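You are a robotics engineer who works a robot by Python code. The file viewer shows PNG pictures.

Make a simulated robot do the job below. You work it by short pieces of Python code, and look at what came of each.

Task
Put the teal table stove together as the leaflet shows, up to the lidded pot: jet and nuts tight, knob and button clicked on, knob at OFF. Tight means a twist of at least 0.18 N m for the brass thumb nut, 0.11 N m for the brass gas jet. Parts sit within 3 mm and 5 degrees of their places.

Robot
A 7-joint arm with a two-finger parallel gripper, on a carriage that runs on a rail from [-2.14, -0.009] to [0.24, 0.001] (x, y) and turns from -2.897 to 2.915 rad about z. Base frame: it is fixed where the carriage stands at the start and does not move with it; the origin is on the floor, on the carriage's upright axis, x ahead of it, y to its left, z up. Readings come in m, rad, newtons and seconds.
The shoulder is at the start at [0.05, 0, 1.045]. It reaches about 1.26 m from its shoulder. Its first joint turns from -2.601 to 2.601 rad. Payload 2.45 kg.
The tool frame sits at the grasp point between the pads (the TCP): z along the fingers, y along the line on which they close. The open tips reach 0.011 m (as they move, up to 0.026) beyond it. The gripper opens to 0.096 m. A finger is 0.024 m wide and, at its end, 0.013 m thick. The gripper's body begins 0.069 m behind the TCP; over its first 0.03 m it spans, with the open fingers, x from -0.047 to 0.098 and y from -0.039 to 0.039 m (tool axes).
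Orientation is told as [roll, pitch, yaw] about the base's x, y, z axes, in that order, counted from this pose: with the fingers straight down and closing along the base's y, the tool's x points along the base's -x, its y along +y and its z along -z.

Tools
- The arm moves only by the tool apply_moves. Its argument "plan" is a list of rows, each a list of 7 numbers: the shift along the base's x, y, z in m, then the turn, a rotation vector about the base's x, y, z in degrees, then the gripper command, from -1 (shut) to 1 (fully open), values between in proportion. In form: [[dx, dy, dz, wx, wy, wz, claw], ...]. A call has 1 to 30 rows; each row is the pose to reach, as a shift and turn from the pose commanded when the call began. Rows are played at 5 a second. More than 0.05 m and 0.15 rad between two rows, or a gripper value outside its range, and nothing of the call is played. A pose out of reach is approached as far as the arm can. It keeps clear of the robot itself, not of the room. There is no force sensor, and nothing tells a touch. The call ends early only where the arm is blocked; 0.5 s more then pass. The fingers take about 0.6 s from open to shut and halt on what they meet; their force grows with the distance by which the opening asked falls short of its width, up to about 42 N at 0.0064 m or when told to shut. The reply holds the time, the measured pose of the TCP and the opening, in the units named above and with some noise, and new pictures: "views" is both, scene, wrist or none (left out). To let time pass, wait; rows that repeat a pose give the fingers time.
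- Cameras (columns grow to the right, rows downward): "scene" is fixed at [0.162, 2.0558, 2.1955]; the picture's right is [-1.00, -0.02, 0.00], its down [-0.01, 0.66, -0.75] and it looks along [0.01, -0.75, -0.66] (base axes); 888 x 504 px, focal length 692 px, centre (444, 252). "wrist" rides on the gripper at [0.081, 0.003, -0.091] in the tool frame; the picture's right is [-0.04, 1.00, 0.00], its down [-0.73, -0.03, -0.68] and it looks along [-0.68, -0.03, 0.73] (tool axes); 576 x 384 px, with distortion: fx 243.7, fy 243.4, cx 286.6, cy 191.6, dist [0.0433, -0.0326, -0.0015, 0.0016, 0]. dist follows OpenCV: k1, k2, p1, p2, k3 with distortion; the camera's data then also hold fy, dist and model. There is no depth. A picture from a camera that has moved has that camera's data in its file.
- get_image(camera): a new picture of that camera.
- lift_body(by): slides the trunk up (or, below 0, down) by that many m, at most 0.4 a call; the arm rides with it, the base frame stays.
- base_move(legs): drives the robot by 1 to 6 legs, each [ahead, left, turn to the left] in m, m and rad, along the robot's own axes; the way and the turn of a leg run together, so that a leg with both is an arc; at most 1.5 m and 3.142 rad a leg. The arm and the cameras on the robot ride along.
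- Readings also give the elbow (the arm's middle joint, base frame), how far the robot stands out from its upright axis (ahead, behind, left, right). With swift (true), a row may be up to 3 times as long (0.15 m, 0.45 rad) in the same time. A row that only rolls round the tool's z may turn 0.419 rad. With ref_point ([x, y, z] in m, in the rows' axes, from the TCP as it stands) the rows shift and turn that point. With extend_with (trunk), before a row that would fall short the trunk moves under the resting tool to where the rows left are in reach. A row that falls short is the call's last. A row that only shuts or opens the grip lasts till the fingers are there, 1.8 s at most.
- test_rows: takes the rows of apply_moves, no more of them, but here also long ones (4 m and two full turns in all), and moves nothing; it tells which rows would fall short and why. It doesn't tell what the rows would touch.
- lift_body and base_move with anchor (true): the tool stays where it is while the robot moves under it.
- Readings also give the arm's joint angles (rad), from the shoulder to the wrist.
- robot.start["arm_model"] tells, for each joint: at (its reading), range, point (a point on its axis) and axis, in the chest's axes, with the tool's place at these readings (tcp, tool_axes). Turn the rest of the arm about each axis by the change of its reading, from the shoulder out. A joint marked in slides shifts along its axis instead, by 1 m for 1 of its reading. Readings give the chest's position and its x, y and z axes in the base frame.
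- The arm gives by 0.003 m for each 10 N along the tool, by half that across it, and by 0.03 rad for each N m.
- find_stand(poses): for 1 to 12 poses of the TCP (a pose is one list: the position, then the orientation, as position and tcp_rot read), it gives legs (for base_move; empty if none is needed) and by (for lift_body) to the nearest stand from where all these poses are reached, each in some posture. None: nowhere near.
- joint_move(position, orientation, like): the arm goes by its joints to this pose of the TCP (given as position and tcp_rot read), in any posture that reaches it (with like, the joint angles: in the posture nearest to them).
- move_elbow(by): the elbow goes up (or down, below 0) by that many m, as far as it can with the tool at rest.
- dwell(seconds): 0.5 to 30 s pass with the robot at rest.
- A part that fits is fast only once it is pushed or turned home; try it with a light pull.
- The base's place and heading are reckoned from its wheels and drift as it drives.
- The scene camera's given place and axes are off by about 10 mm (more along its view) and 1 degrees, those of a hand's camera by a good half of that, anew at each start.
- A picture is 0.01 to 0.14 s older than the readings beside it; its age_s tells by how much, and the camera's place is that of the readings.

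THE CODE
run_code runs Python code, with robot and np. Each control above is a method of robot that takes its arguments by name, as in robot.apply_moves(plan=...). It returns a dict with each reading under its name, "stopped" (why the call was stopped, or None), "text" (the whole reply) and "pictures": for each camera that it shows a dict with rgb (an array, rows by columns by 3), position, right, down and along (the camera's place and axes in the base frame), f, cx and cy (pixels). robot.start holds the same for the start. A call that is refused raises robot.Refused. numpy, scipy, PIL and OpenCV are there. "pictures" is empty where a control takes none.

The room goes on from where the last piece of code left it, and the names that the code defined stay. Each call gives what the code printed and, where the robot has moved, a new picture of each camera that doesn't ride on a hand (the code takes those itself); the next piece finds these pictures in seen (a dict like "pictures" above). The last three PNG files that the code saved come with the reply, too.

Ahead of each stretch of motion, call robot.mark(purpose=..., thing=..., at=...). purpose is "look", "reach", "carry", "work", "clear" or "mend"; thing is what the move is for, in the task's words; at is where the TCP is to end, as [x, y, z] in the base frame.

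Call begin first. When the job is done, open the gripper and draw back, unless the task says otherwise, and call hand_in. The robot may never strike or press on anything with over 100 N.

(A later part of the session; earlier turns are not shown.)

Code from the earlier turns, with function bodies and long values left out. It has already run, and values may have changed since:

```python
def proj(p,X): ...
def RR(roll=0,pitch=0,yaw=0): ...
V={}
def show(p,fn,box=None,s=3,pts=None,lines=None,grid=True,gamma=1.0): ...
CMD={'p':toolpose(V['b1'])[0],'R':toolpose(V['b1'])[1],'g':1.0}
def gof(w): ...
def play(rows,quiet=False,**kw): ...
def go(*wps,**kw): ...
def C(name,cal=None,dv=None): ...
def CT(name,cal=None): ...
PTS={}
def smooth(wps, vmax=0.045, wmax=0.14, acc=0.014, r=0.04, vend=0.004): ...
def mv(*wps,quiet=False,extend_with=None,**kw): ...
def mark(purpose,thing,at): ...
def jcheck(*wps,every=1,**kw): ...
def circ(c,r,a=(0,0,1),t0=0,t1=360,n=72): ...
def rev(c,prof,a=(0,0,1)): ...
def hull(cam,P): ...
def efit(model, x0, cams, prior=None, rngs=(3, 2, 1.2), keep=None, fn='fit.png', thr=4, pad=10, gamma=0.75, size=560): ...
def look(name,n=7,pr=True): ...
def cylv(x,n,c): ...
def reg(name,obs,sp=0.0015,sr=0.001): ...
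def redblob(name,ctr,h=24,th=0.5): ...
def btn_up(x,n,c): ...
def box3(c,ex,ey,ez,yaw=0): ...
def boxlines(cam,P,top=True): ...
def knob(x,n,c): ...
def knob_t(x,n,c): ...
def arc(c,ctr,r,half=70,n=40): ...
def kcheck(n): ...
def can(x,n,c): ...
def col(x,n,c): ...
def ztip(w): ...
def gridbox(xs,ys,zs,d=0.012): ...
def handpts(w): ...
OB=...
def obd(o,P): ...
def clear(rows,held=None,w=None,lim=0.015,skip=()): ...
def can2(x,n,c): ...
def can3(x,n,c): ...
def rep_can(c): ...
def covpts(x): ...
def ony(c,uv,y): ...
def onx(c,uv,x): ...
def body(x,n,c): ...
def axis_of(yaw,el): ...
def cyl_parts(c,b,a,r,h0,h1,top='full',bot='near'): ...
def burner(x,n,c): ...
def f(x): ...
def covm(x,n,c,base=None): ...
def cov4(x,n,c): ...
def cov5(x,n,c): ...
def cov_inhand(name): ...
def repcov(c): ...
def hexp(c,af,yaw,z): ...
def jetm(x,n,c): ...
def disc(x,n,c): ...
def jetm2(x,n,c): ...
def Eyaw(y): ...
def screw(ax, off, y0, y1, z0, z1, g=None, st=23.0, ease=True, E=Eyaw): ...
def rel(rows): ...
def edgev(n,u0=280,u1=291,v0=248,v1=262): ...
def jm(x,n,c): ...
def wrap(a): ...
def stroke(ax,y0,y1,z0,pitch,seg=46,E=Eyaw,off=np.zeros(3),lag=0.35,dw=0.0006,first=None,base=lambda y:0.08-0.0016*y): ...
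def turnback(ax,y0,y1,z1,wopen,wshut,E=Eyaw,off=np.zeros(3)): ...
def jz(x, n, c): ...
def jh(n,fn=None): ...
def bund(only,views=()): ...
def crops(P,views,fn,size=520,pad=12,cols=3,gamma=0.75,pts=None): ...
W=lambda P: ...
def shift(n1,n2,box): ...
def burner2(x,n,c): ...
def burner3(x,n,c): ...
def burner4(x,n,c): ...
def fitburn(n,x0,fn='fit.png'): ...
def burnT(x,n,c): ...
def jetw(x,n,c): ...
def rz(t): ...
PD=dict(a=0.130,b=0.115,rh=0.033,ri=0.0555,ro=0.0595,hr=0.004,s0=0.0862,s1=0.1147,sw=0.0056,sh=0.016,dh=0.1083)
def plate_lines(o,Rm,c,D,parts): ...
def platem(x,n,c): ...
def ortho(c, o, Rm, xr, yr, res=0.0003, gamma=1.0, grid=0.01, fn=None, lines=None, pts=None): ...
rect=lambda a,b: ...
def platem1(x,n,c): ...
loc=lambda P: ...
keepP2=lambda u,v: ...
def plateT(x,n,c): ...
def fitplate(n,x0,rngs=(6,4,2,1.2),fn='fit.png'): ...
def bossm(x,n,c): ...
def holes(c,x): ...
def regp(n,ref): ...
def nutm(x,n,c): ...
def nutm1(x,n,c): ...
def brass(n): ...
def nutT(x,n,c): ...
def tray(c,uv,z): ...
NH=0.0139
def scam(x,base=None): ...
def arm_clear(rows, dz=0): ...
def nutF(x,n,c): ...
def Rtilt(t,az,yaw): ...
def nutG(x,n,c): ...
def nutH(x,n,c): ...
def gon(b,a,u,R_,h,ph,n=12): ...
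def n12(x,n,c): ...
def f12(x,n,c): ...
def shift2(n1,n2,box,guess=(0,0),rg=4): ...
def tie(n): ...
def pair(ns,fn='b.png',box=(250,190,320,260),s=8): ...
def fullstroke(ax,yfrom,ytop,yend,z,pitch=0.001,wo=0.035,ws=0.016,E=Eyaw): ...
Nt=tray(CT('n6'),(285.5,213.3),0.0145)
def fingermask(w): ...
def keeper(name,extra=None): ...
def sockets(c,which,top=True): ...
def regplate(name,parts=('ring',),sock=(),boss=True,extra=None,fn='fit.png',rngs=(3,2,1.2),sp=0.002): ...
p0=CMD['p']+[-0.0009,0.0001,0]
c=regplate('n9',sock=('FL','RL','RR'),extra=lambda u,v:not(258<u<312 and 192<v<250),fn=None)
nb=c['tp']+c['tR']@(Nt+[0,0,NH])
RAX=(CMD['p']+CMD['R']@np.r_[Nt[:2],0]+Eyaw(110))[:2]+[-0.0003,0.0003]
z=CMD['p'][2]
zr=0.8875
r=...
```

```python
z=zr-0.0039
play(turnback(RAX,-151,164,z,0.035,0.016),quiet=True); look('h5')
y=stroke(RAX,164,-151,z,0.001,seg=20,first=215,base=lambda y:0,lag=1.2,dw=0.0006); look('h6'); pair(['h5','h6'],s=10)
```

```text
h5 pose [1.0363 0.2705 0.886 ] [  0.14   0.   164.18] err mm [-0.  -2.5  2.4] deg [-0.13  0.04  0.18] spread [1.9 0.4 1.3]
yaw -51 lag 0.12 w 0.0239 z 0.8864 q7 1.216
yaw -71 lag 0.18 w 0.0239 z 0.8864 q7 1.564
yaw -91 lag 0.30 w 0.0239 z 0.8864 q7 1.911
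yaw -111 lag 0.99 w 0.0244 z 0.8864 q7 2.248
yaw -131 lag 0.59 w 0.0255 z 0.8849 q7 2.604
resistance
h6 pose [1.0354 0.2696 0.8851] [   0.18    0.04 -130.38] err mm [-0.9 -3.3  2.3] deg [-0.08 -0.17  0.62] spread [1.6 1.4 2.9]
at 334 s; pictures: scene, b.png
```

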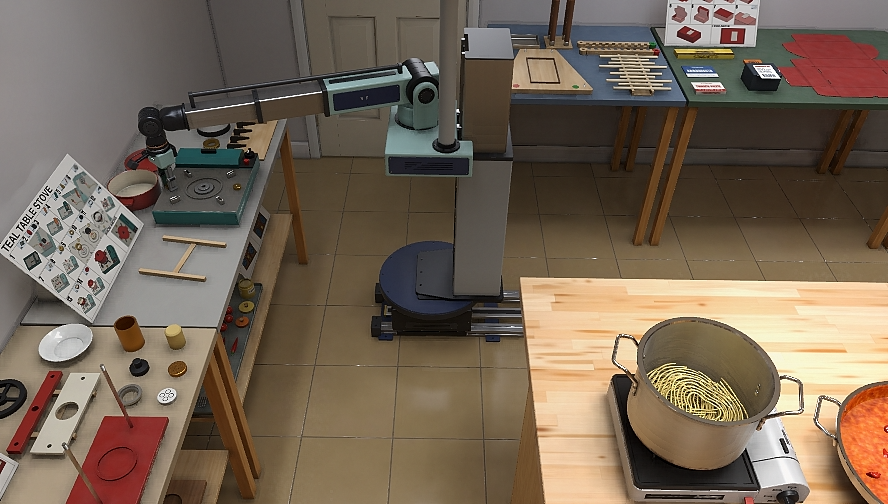

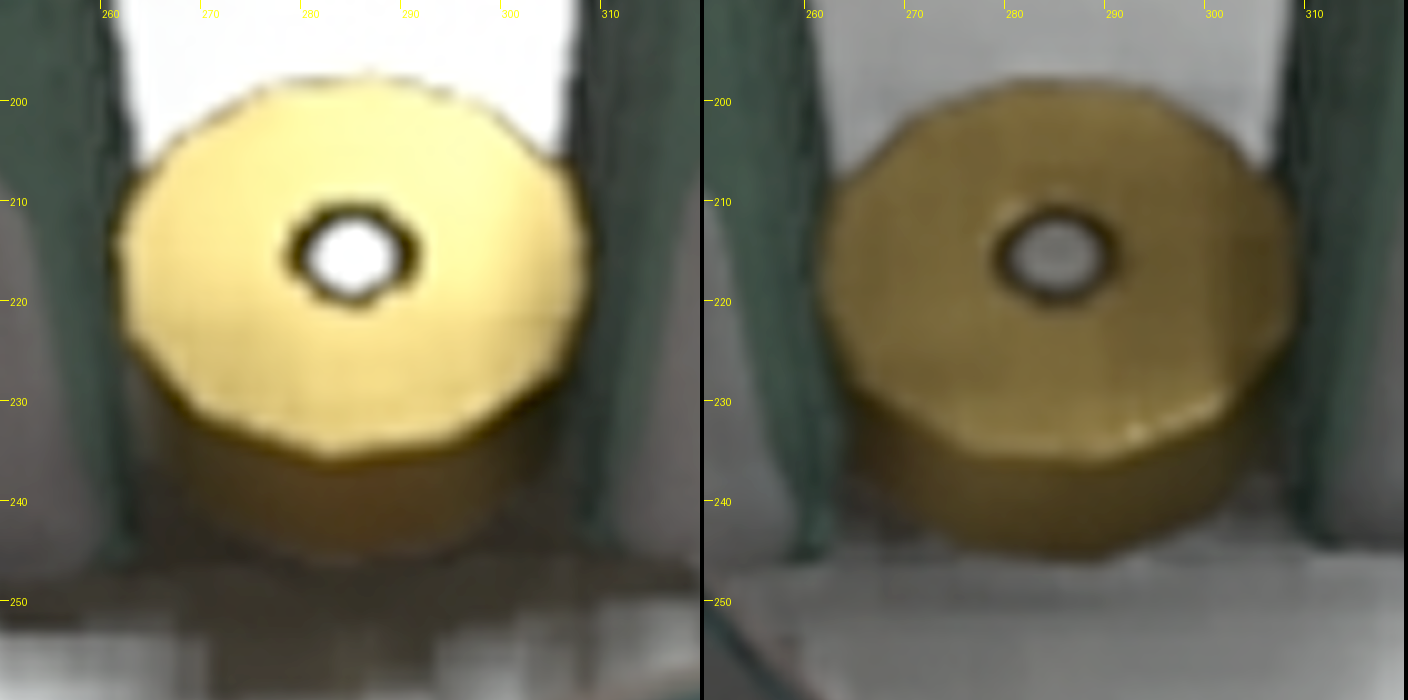

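```python
P=rev([0.997,-0.065,0.80],[(0.028,0),(0.028,0.015)])
crops(P,['start','b1','st2','s1','s2','s3','s6','n4','v4','c7','j1','j2','u1','p4'],'a.png',cols=5,size=380,pad=6)
show(V['leaf'],'b.png',(180,290,510,384),6,gamma=1.0)
a=show(V['u3'],None,(0,30,175,115),8,gamma=1.0); a.save('c.png')
```

```text
11 crops
at 334 s; pictures: a.png, b.png, c.png
```

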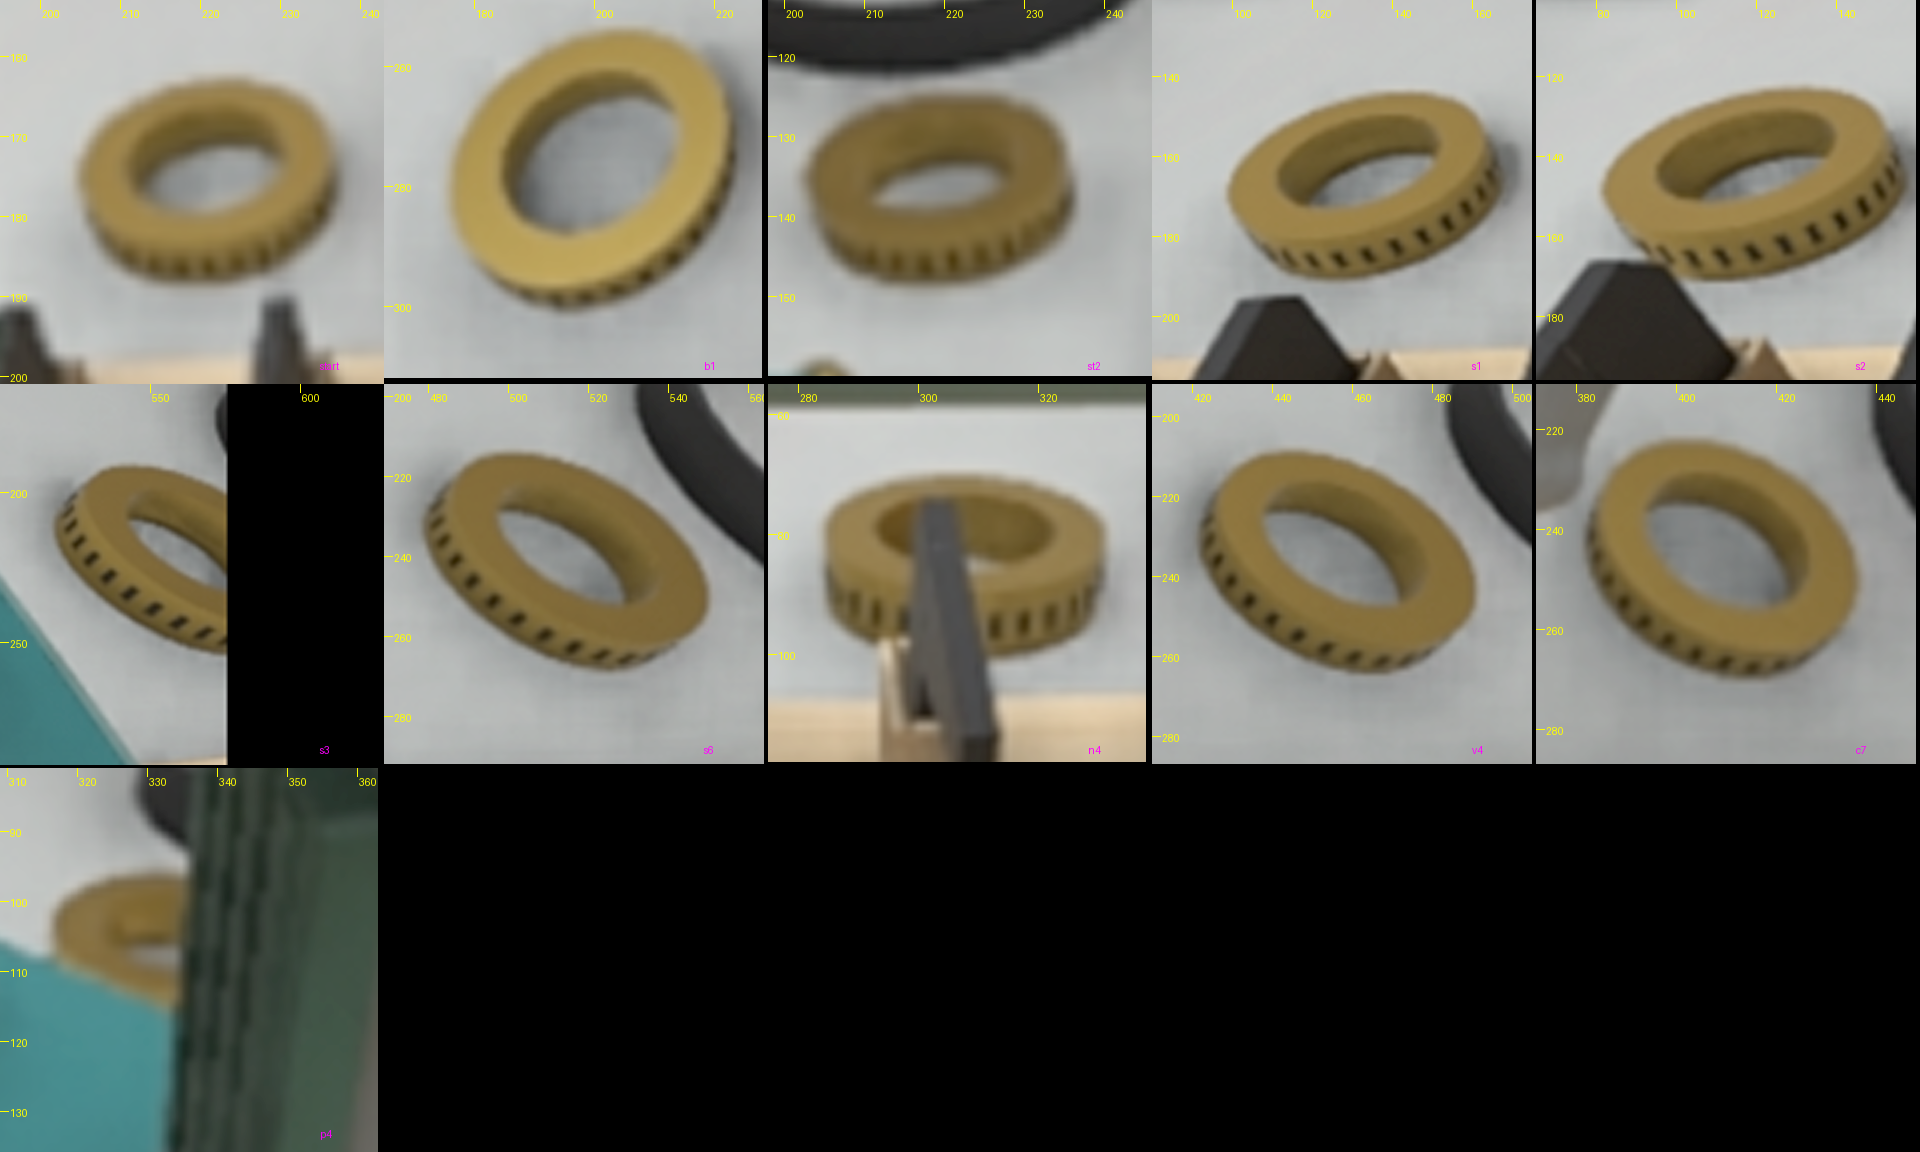

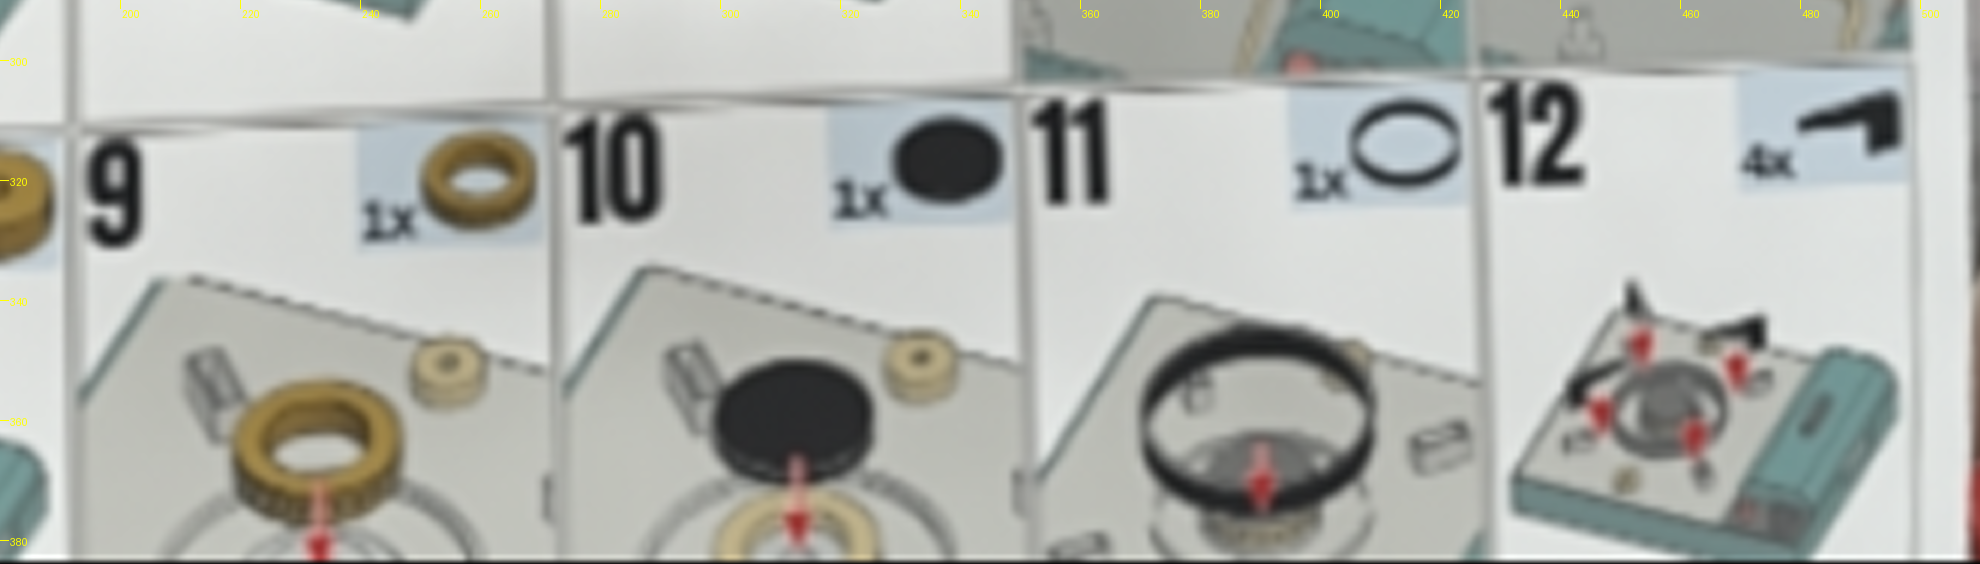

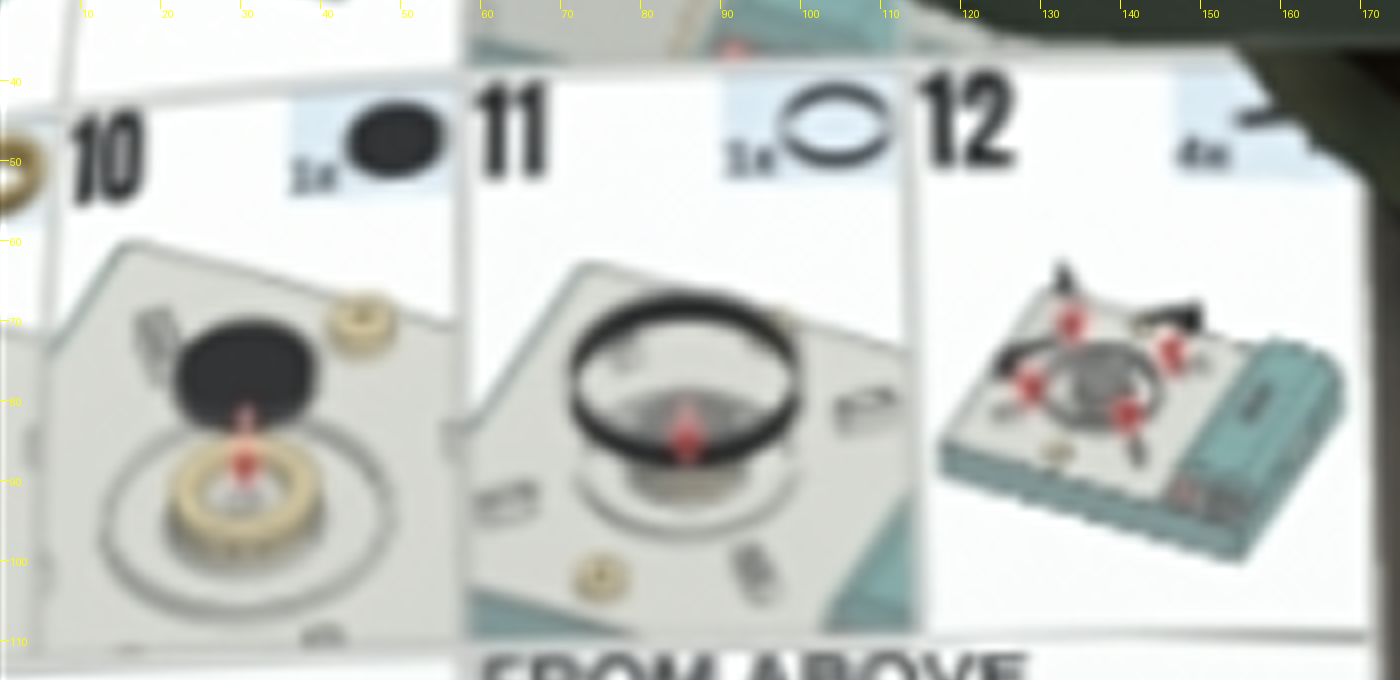

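```python
Z=np.array([0,0,1.])
def ringm(x,n,c):
    b=np.array([x[0],x[1],x[5]]); return [hull(c,rev(b,[(x[2],0),(x[2],x[4])])),proj(c,circ(b+[0,0,x[4]],x[3]))]
xr=efit(ringm,[0.997,-0.065,0.029,0.0185,0.013,0.7995],{n:C(n) for n in ('s1','s6','v4','c7','b1','st2')},prior=[.01,.01,.005,.005,.005,.001],size=420,rngs=(5,3,2,1.2),fn='a.png')
P=rev([1.03,-0.175,0.80],[(0.056,0),(0.056,0.02)])
crops(P,['start','b1','st2','s1','s2','s6','n1','n4','v4','c7','u1','u2','p4','v1'],'b.png',cols=4,size=460,pad=6)
P=rev([0.835,-0.285,0.806],[(0.03,0),(0.03,0.02)])
crops(P,['start','b1','st2','s1','s2','k1','k2','k3','bt1','bt2','p4','p7'],'c.png',cols=4,size=420,pad=6,gamma=0.55)
```

```text
fit [ 1.0024 -0.0676  0.029   0.0182  0.0134  0.7986] sd [0.0001 0.0001 0.0001 0.0001 0.0003 0.0003] rms px 0.37 n 988
13 crops
11 crops
at 334 s; pictures: a.png, b.png, c.png
```

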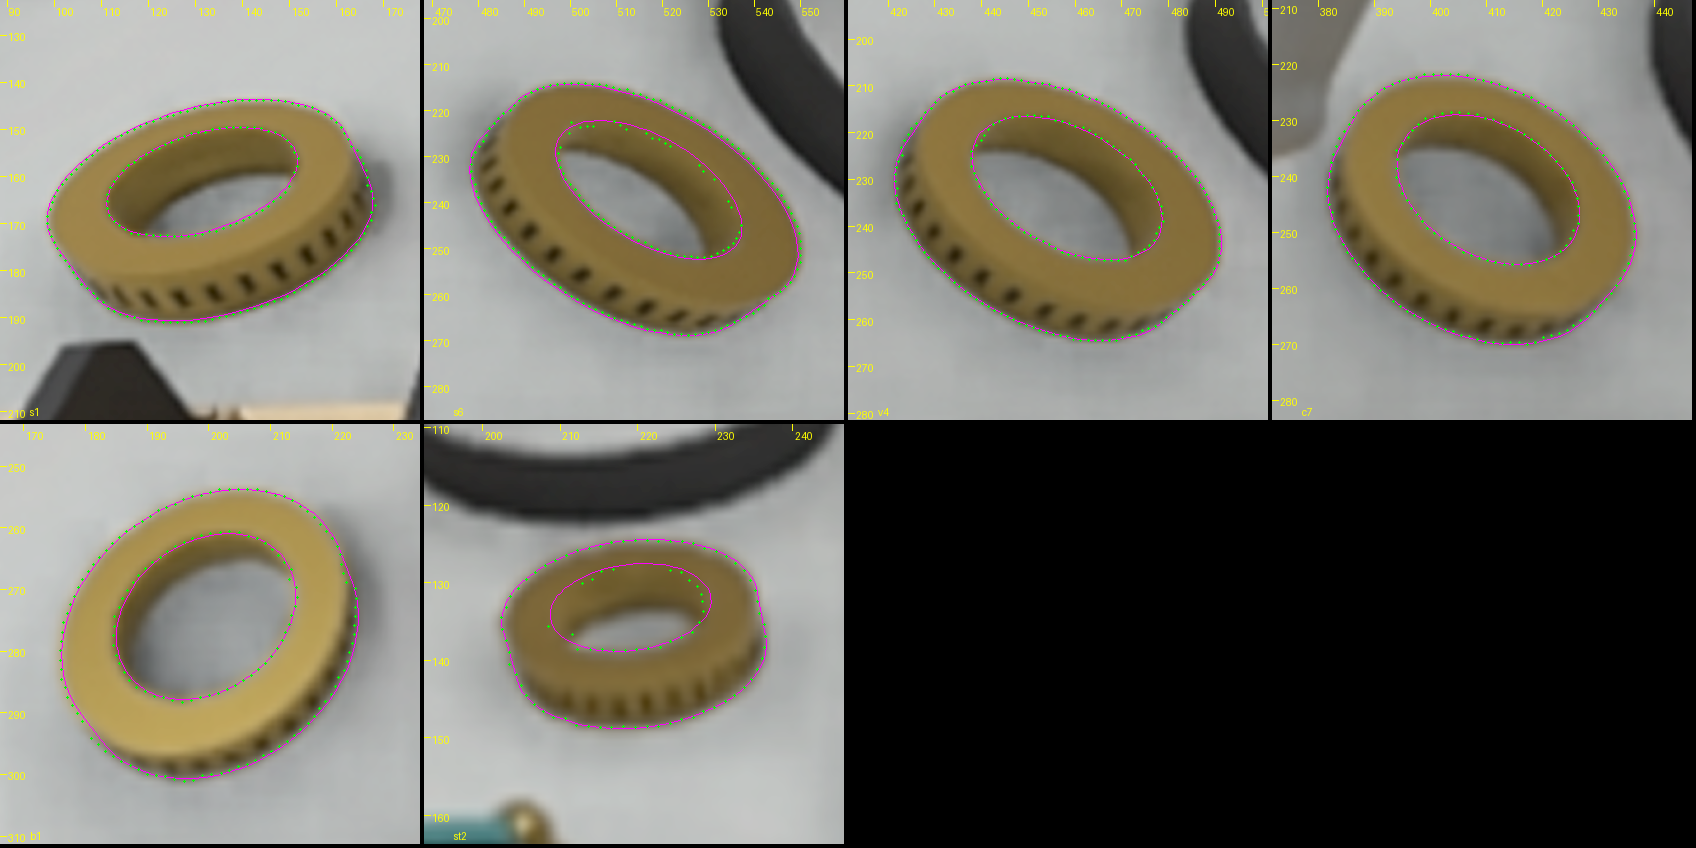

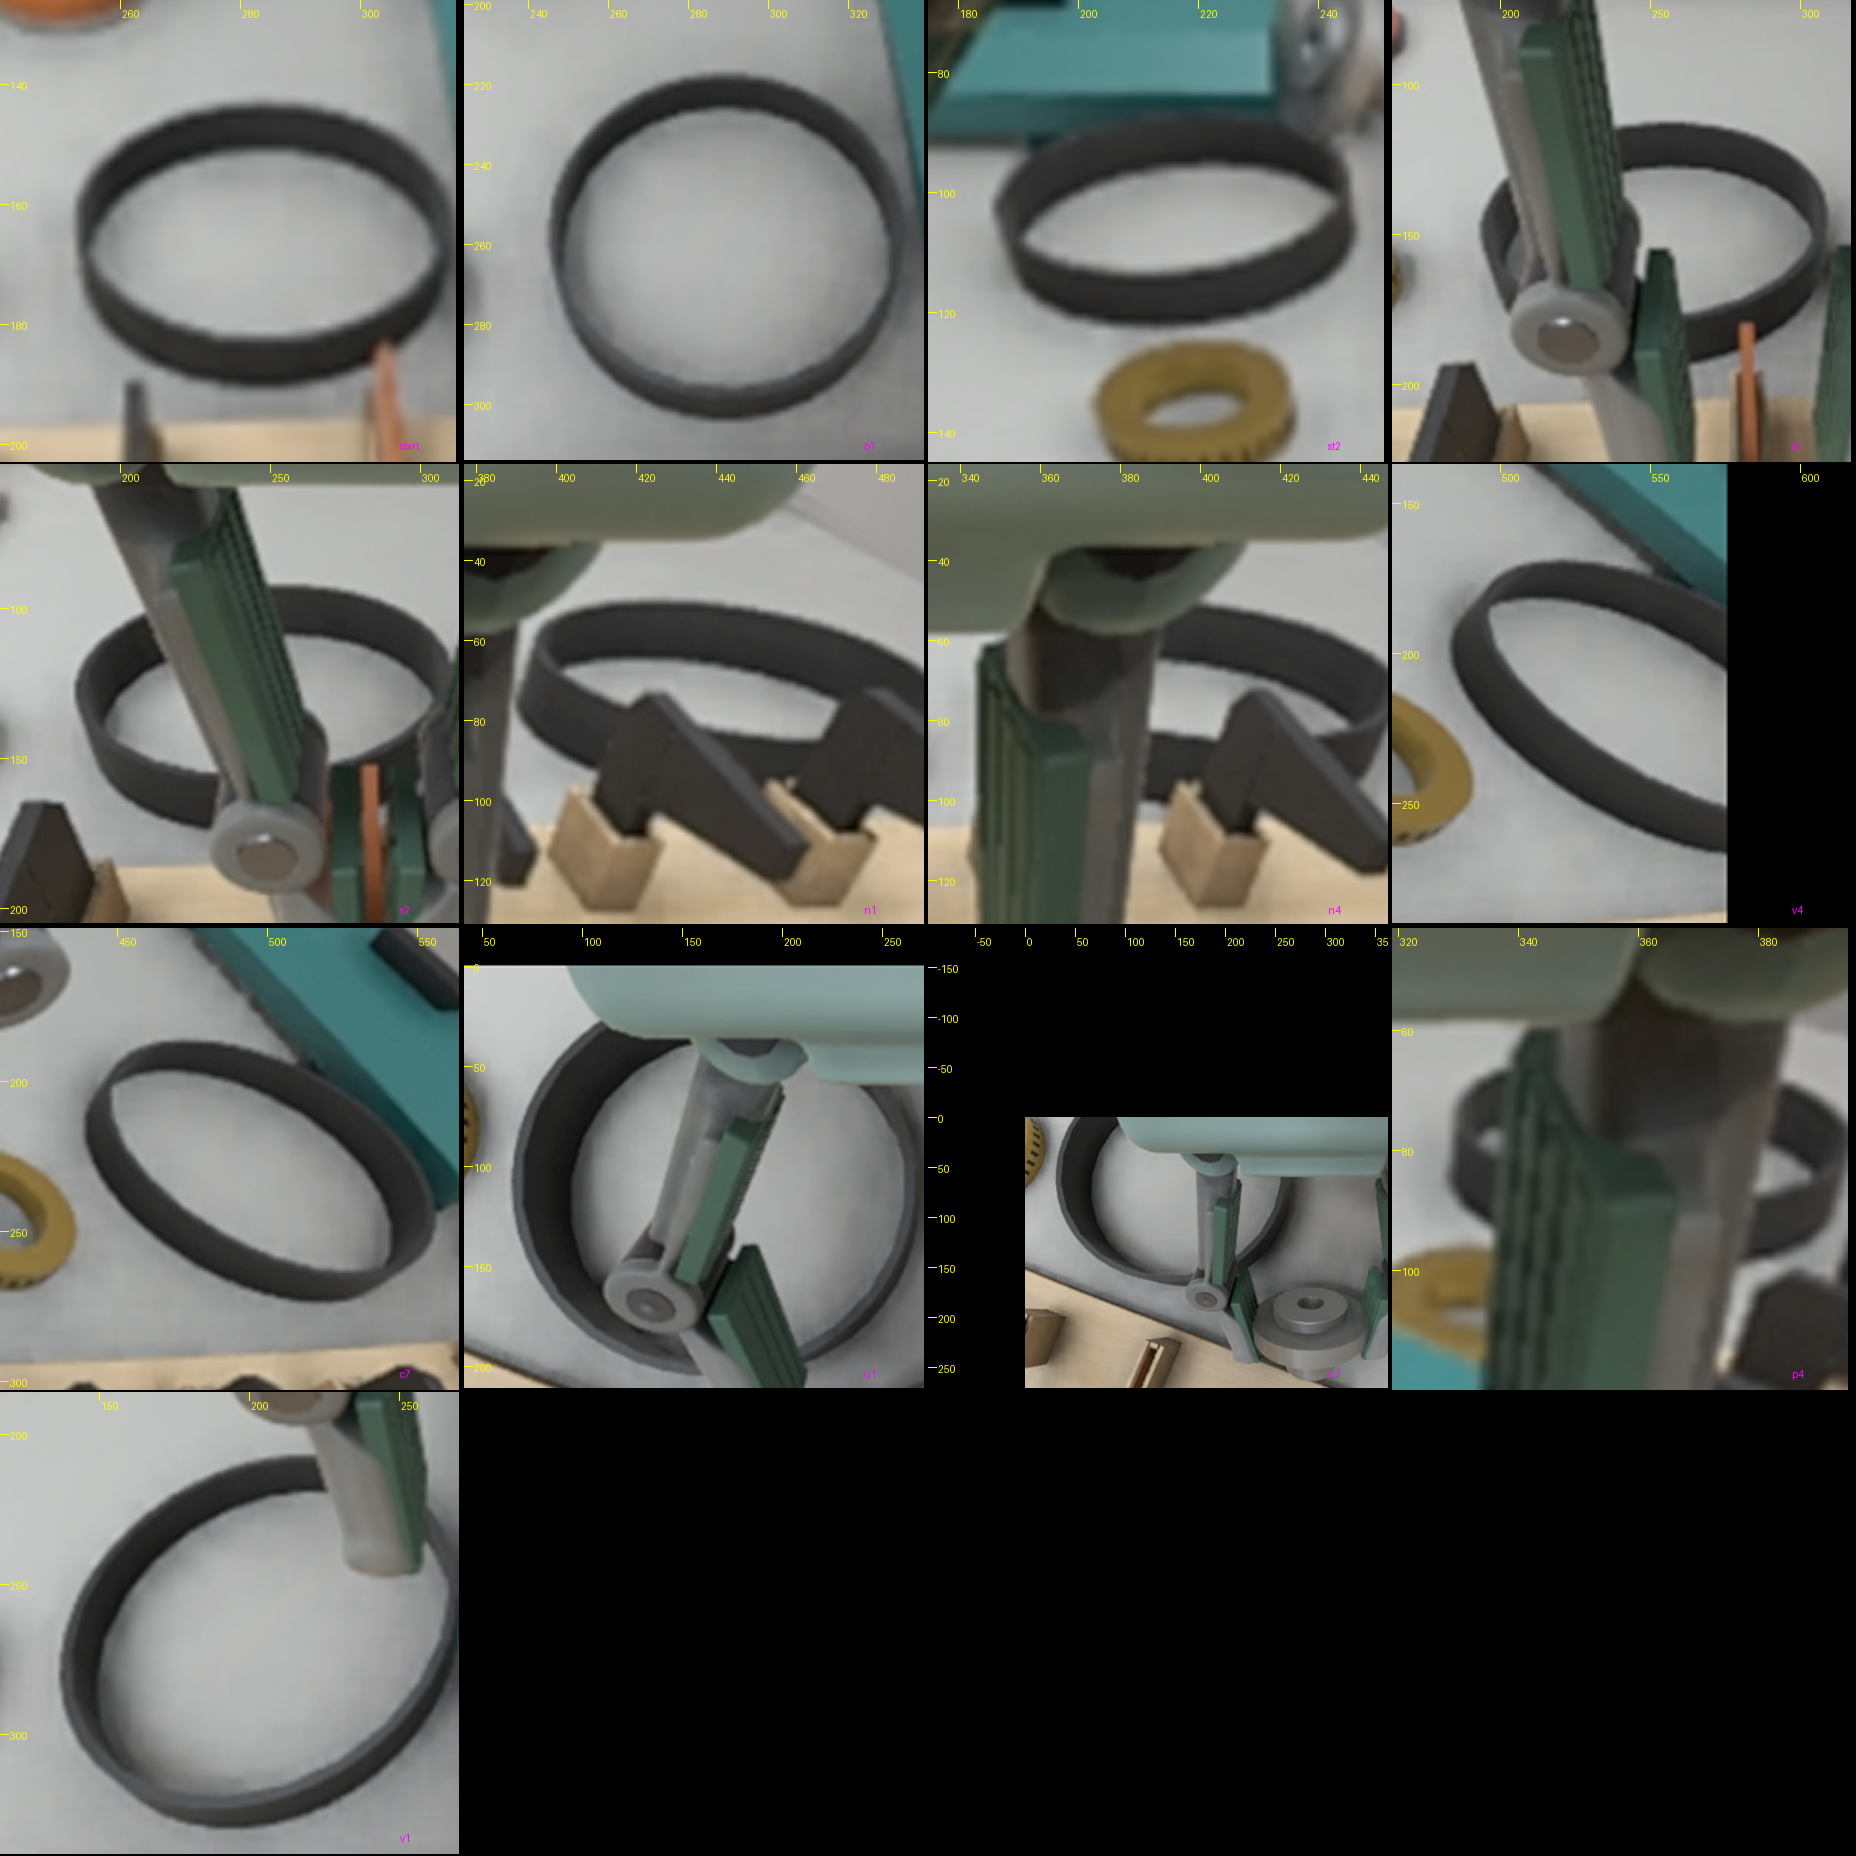

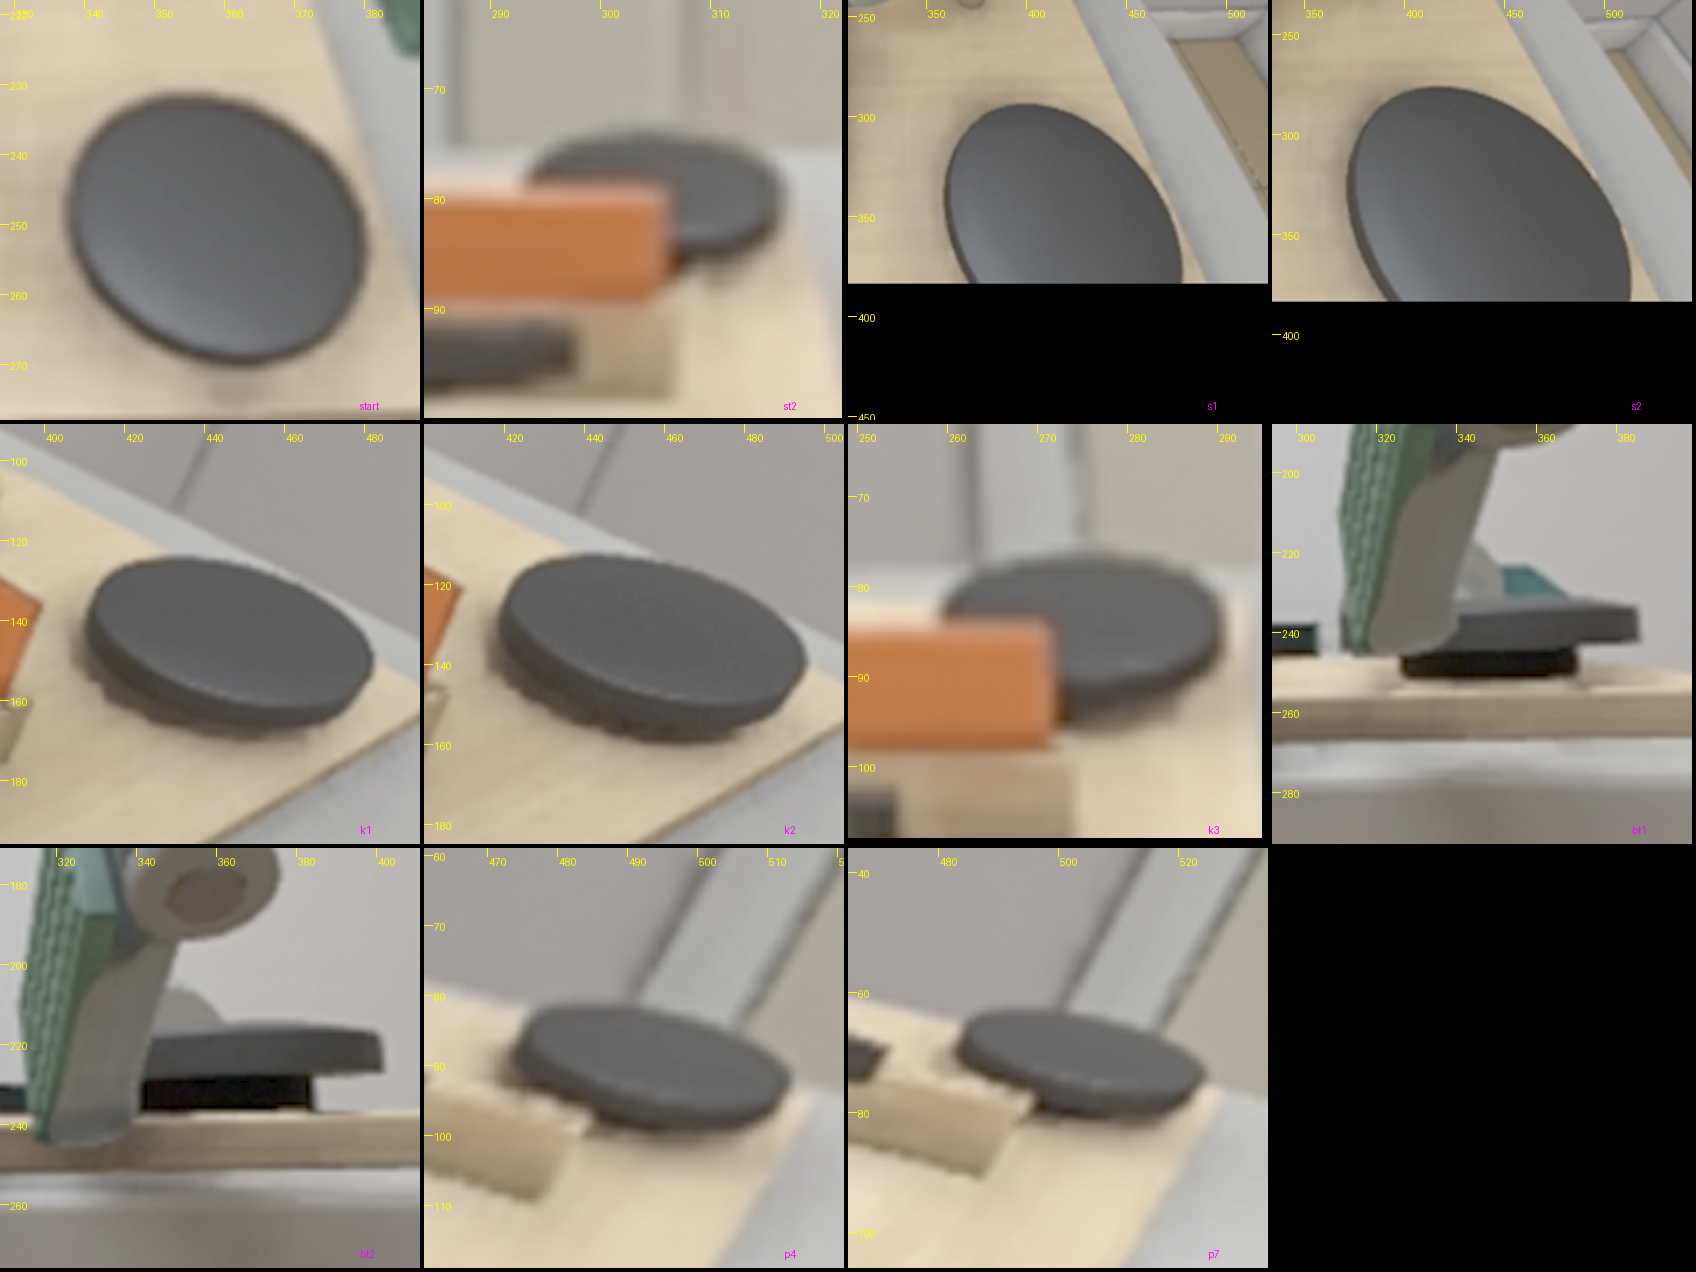

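```python
OB['rnut']=('c',1.0367,0.2702,0.013,0.8712); OB.pop('rstud'); OB['bring']=('c',xr[0],xr[1],0.029,0.8125)
def wrm(x,n,c):
    b=np.array([x[0],x[1],0.7993]); return [hull(c,rev(b,[(x[2],0),(x[2],x[4])])),arc(c,b+[0,0,x[4]],x[3],50)]
xw=efit(wrm,[1.025,-0.177,0.053,0.050,0.017],{n:C(n) for n in ('start','b1','st2','c7')},prior=[.01,.01,.005,.005,.005],size=420,rngs=(5,3,2,1.2),fn='b.png')
OB['wring']=('c',xw[0],xw[1],xw[2],0.7993+xw[4])
print([round(float(ztip(w)),4) for w in (0.054,0.058,0.066,0.072)])
mark('clear','brass thumb nut',CMD['p']+[0,0,0.05])
go(dict(g=gof(0.040)))
EB=np.array([-0.0005,-0.002,0.003]); Rr=RR(0,0,-50)
pr=np.array([xr[0],xr[1],0.7993+0.002+ztip(0.056)])-EB
wps=[dict(p=CMD['p']+[0,0,0.055],r=0.03),dict(p=[pr[0]+0.003,pr[1]+0.03,0.935],R=RR(0,0,-56),g=gof(0.072),r=0.05),dict(p=pr+[0,0,0.016],R=Rr,g=gof(0.074))]
rows=smooth(wps); clear(rows,lim=0.02); jcheck(*wps)
mark('reach','brass burner ring',pr)
play(rows)
look('r1'); show(V['r1'],'a.png',None,2)
c=C('r1'); x=efit(ringm,xr,{'r1':c},prior=[.005,.005,.0001,.0003,.0005,.0001],keep={'r1':keeper('r1')}); print(c['tR'].T@(np.r_[x[:2],0.7993]-c['tp']))
```

```text
fit [ 1.0215 -0.1784  0.053   0.0455  0.0129] sd [0.0004 0.0003 0.0003 0.0005 0.0006] rms px 0.6 n 498
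[0.0226, 0.0218, 0.0202, 0.0186]
t 334.7 cmd [1.0363 0.2729 0.8828] [   0.    0. -131.] read [1.0359, 0.2683, 0.8859] [   0.29    0.06 -130.81] w 0.0404 q [-0.326, 1.569, 0.185, 0.185, -0.002, -1.566, 2.613]
clearance mm (row of 16): {'wallR': (16.9, 0), 'plate': (13.6, 0), 'rnut': (6.9, 0), 'covh': (19.8, 7), 'bring': (11.4, 15), 'sup3': (17.9, 15), 'board': (19.2, 15)}
16 rows; min [-0.33  1.5   0.15  0.15  0.   -1.63  0.78] max [ 0.09  1.63  0.19  0.19  0.   -1.5   2.62] end [ 0.09  1.5   0.15  0.15  0.   -1.5   0.78] OK max step [0.04 0.04 0.01 0.01 0.   0.04 0.17]
t 338.5 cmd [ 1.0029 -0.0656  0.8365] [  0.   0. -50.] read [1.004, -0.0682, 0.8388] [ -0.06   0.34 -50.25] w 0.0732 q [0.094, 1.506, 0.15, 0.15, 0.003, -1.51, 0.784]
r1 pose [ 1.003  -0.0665  0.8383] [ -0.04   0.3  -50.21] err mm [ 0.1 -0.9  1.8] deg [ 0.2   0.23 -0.21] spread [1.1 0.7 1.5]
fit [ 1.002  -0.067   0.0291  0.0185  0.0139  0.7986] sd [0.0002 0.0002 0.0002 0.0001 0.0005 0.0001] rms px 0.29 n 345
[ 0.0001 -0.0011  0.039 ]
at 339 s; pictures: scene, b.png, a.png, fit.png
```

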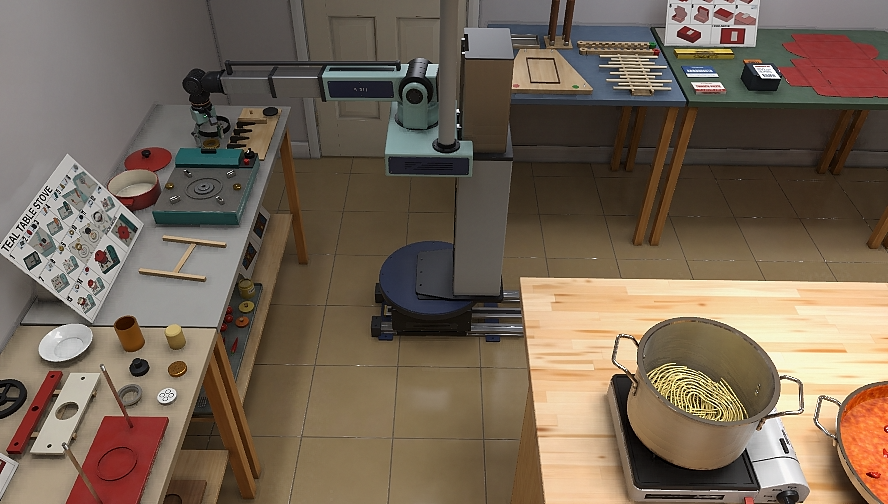

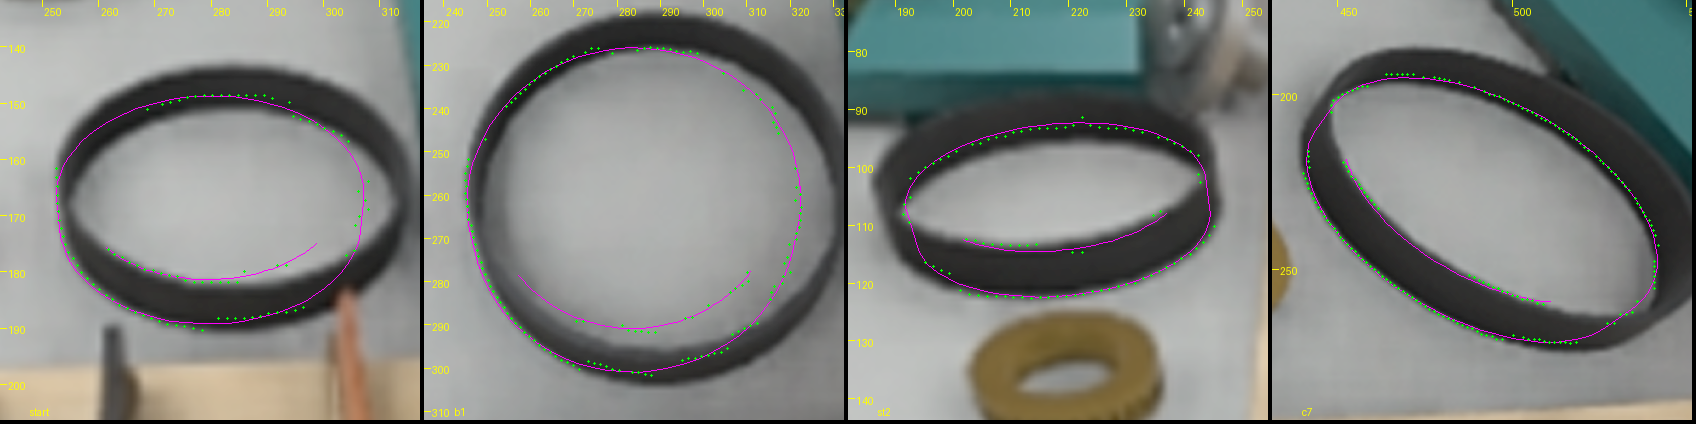

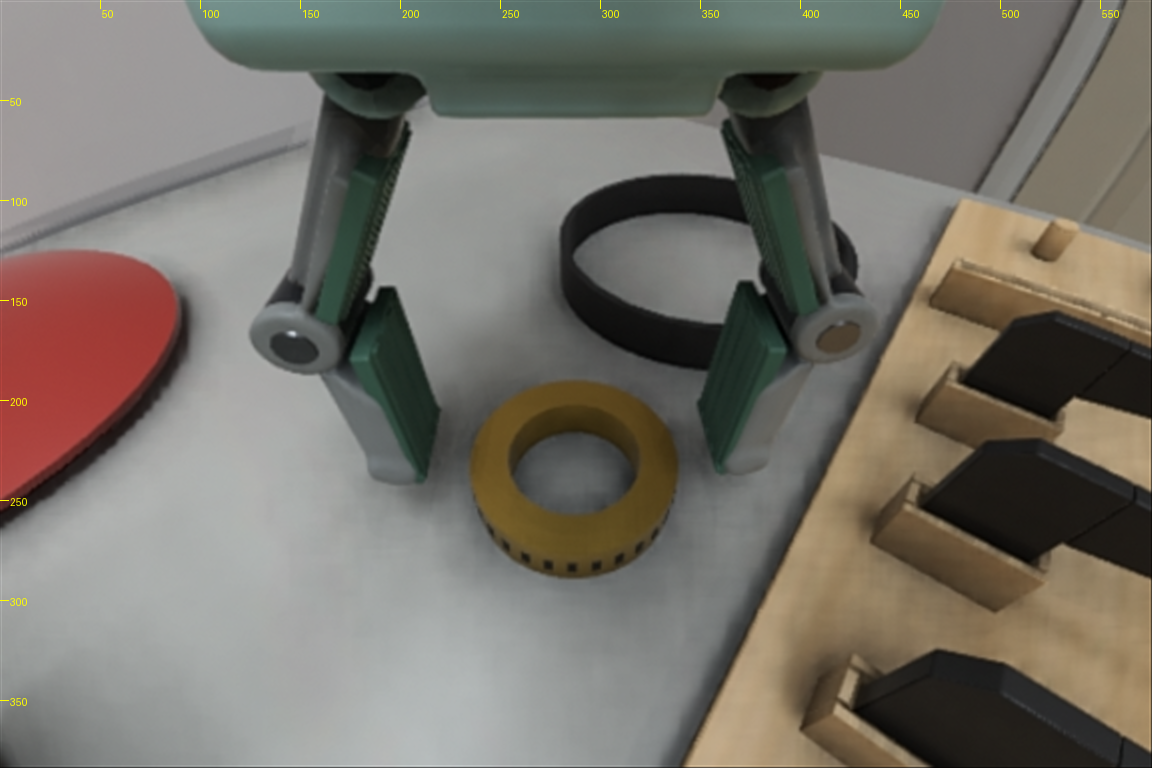

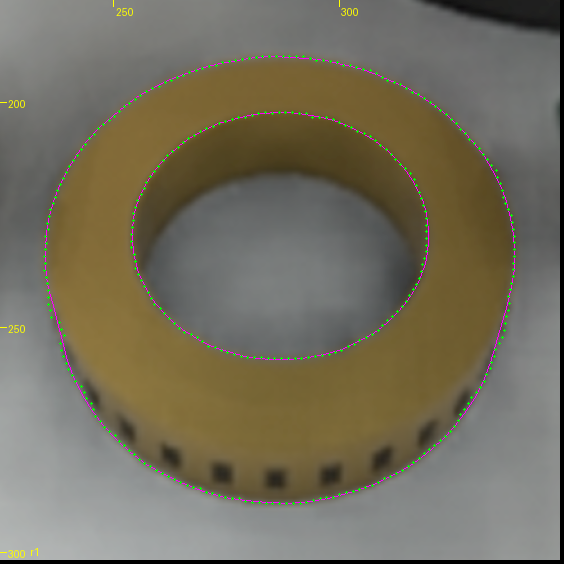

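```python
p=CMD['p']+c['tR']@[0,-0.0008,0.0152]
mv(dict(p=p,g=gof(0.068)),acc=0.007,vend=0.003)
go(dict(g=gof(0.046)))
def ringT(x,n,c):
    a=np.array([np.sin(x[3]),np.sin(x[4]),-1]); a/=np.linalg.norm(a); b=np.array(x[:3])  # b = bottom centre
    return [hull(c,rev(b,[(0.029,0),(0.029,0.0138)],a)),proj(c,circ(b+a*0.0138,0.0185,a))]
look('r2')
mark('carry','brass burner ring',[0.9283,0.27,0.885])
mv(dict(p=CMD['p']+[0,0,0.025]),acc=0.007,vend=0.008)
look('r3')
for n in ('r2','r3'):
    xg=efit(ringT,[0,0,0.0245,0,0],{n:CT(n)},prior=[.005,.005,.005,.02,.02],keep={n:keeper(n)},rngs=(4,2,1.2)); print(xg[:3]*1e3,np.degrees(xg[3:]))
```

```text
t 339.5 cmd [ 1.0022 -0.066   0.8213] [  0.   0. -50.] read [1.004, -0.0691, 0.8242] [ -0.06   0.34 -50.25] w 0.068 q [0.094, 1.487, 0.15, 0.15, 0.003, -1.491, 0.784]
t 340.0 cmd [ 1.0022 -0.066   0.8213] [  0.   0. -50.] read [1.0039, -0.0691, 0.8244] [ -0.06   0.23 -50.25] w 0.0578 q [0.094, 1.487, 0.15, 0.15, 0.003, -1.491, 0.784]
r2 pose [ 1.0028 -0.0666  0.8238] [ -0.04   0.27 -50.19] err mm [ 0.5 -0.6  2.4] deg [ 0.18  0.2  -0.19] spread [2.4 2.  1.9]
t 341.2 cmd [ 1.0022 -0.066   0.8463] [  0.   0. -50.] read [1.0016, -0.0687, 0.8469] [ -0.06   0.34 -50.25] w 0.0578 q [0.096, 1.518, 0.15, 0.15, 0.003, -1.524, 0.782]
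r3 pose [ 1.0016 -0.0678  0.8472] [ -0.08   0.26 -50.15] err mm [-0.6 -1.7  0.9] deg [ 0.14  0.23 -0.15] spread [1.6 0.4 1.9]
fit [-0.0007 -0.0001  0.024   0.0035  0.0004] sd [0.0003 0.0001 0.0003 0.0073 0.0083] rms px 0.27 n 297
[-0.675  -0.0868 23.9565] [0.2021 0.0246]
fit [-0.0006 -0.0002  0.0238  0.0065  0.0058] sd [0.0003 0.0001 0.0003 0.0078 0.0089] rms px 0.31 n 268
[-0.5925 -0.2495 23.7925] [0.3726 0.3331]
at 341 s; pictures: scene, fit.png
```

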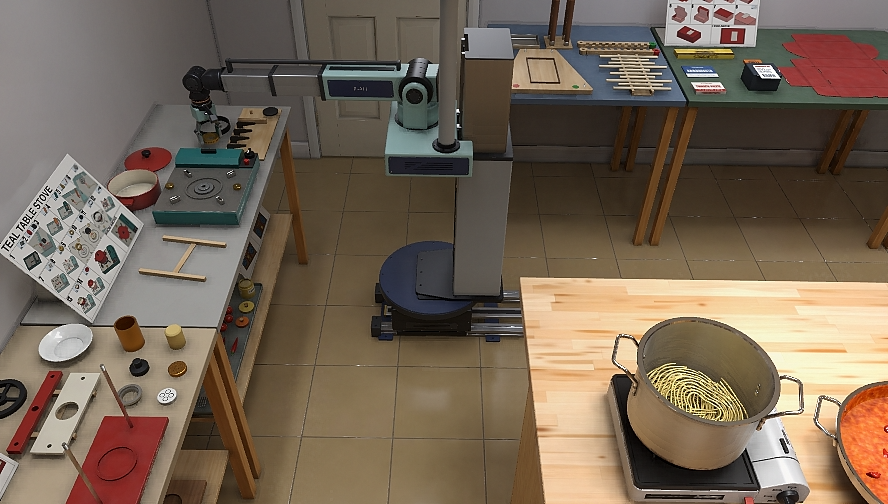

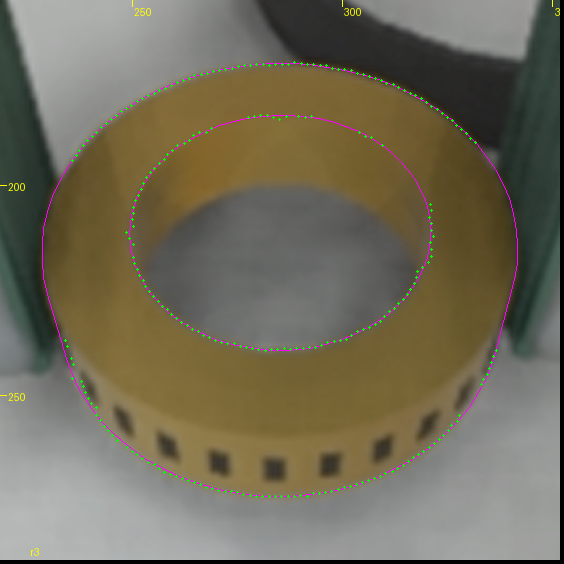

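```python
for k,v in OB.items(): print(k,v)
print(PD)
show(V['r3'],'a.png',None,2); show(V['leaf'],'b.png',None,2)
```

```text
(c, o, Rm, xr, yr, res=0.0003, gamma=1.0, grid=0.01, fn=None, lines=None, pts=None)
table ('b', 0.766, 1.33, -0.357, 0.82, 0.7995)
panel ('b', 0.799, 0.844, 0.06, 0.146, 0.8583)
knob ('c', 0.8206, 0.0838, 0.017, 0.885)
button ('c', 0.8205, 0.1298, 0.008, 0.876)
lid ('c', 1.195, 0.041, 0.075, 0.82)
lidk ('c', 1.195, 0.041, 0.013, 0.84)
pot ('c', 1.19, 0.235, 0.075, 0.875)
wring ('c', np.float64(1.0214588746141442), np.float64(-0.1783668786897631), np.float64(0.05299612255102035), np.float64(0.812176881638864))
bring ('c', np.float64(1.0024177818235143), np.float64(-0.06758912673652945), 0.029, 0.8125)
board ('b', 0.795, 0.945, -0.326, 0.025, 0.8062)
shield ('b', 0.913, 1.014, 0.169, 0.173, 0.852)
cap ('c', 0.835, -0.285, 0.03, 0.826)
peg ('c', 0.904, -0.284, 0.005, 0.824)
wall ('b', 1.325, 2, -2, 2, 3)
leaflet ('b', 1.1, 1.26, 0.385, 0.81, 1.07)
sup1 ('b', 0.855, 0.93, -0.004, 0.003, 0.849)
sup2 ('b', 0.855, 0.93, -0.054000000000000006, -0.047, 0.849)
sup3 ('b', 0.855, 0.93, -0.10400000000000001, -0.097, 0.849)
sup4 ('b', 0.855, 0.93, -0.15400000000000003, -0.14700000000000002, 0.849)
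cover ('b', 0.8445, 1.054, 0.0614, 0.1514, 0.8838)
covh ('b', 0.925, 0.973, 0.1, 0.112, 0.8975)
sholder ('b', 0.83, 0.939, -0.222, -0.212, 0.822)
burner ('c', 0.928, 0.27, 0.029, 0.861)
boss ('c', 0.928, 0.27, 0.018, 0.8667)
wallL ('b', 0.7985, 1.0585, 0.385, 0.39, 0.8535)
wallF ('b', 0.7985, 0.8035, 0.06, 0.39, 0.8535)
wallR ('b', 1.0535, 1.0585, 0.06, 0.39, 0.8535)
bay ('b', 0.7985, 1.0585, 0.06, 0.157, 0.8535)
plate ('b', 0.7985, 1.0585, 0.154, 0.386, 0.8568)
ring ('c', 0.9283, 0.27, 0.0575, 0.8615)
sockFR ('c', 0.8576, 0.19930000000000003, 0.015, 0.873)
sockFL ('c', 0.8576, 0.3407, 0.015, 0.873)
sockRR ('c', 0.999, 0.19930000000000003, 0.015, 0.873)
sockRL ('c', 0.999, 0.3407, 0.015, 0.873)
fnut ('c', 0.82, 0.2695, 0.013, 0.8712)
rnut ('c', 1.0367, 0.2702, 0.013, 0.8712)
{'a': np.float64(0.12983357802899956), 'b': np.float64(0.11609175916187175), 'rh': np.float64(0.03245463366926173), 'ri': np.float64(0.05379728467027512), 'ro': np.float64(0.05730248676188667), 'hr': np.float64(0.004641639912432336), 's0': 0.0857, 's1': 0.1143, 'sw': 0.006, 'sh': 0.016, 'dh': 0.108}
at 341 s; pictures: a.png, b.png
```

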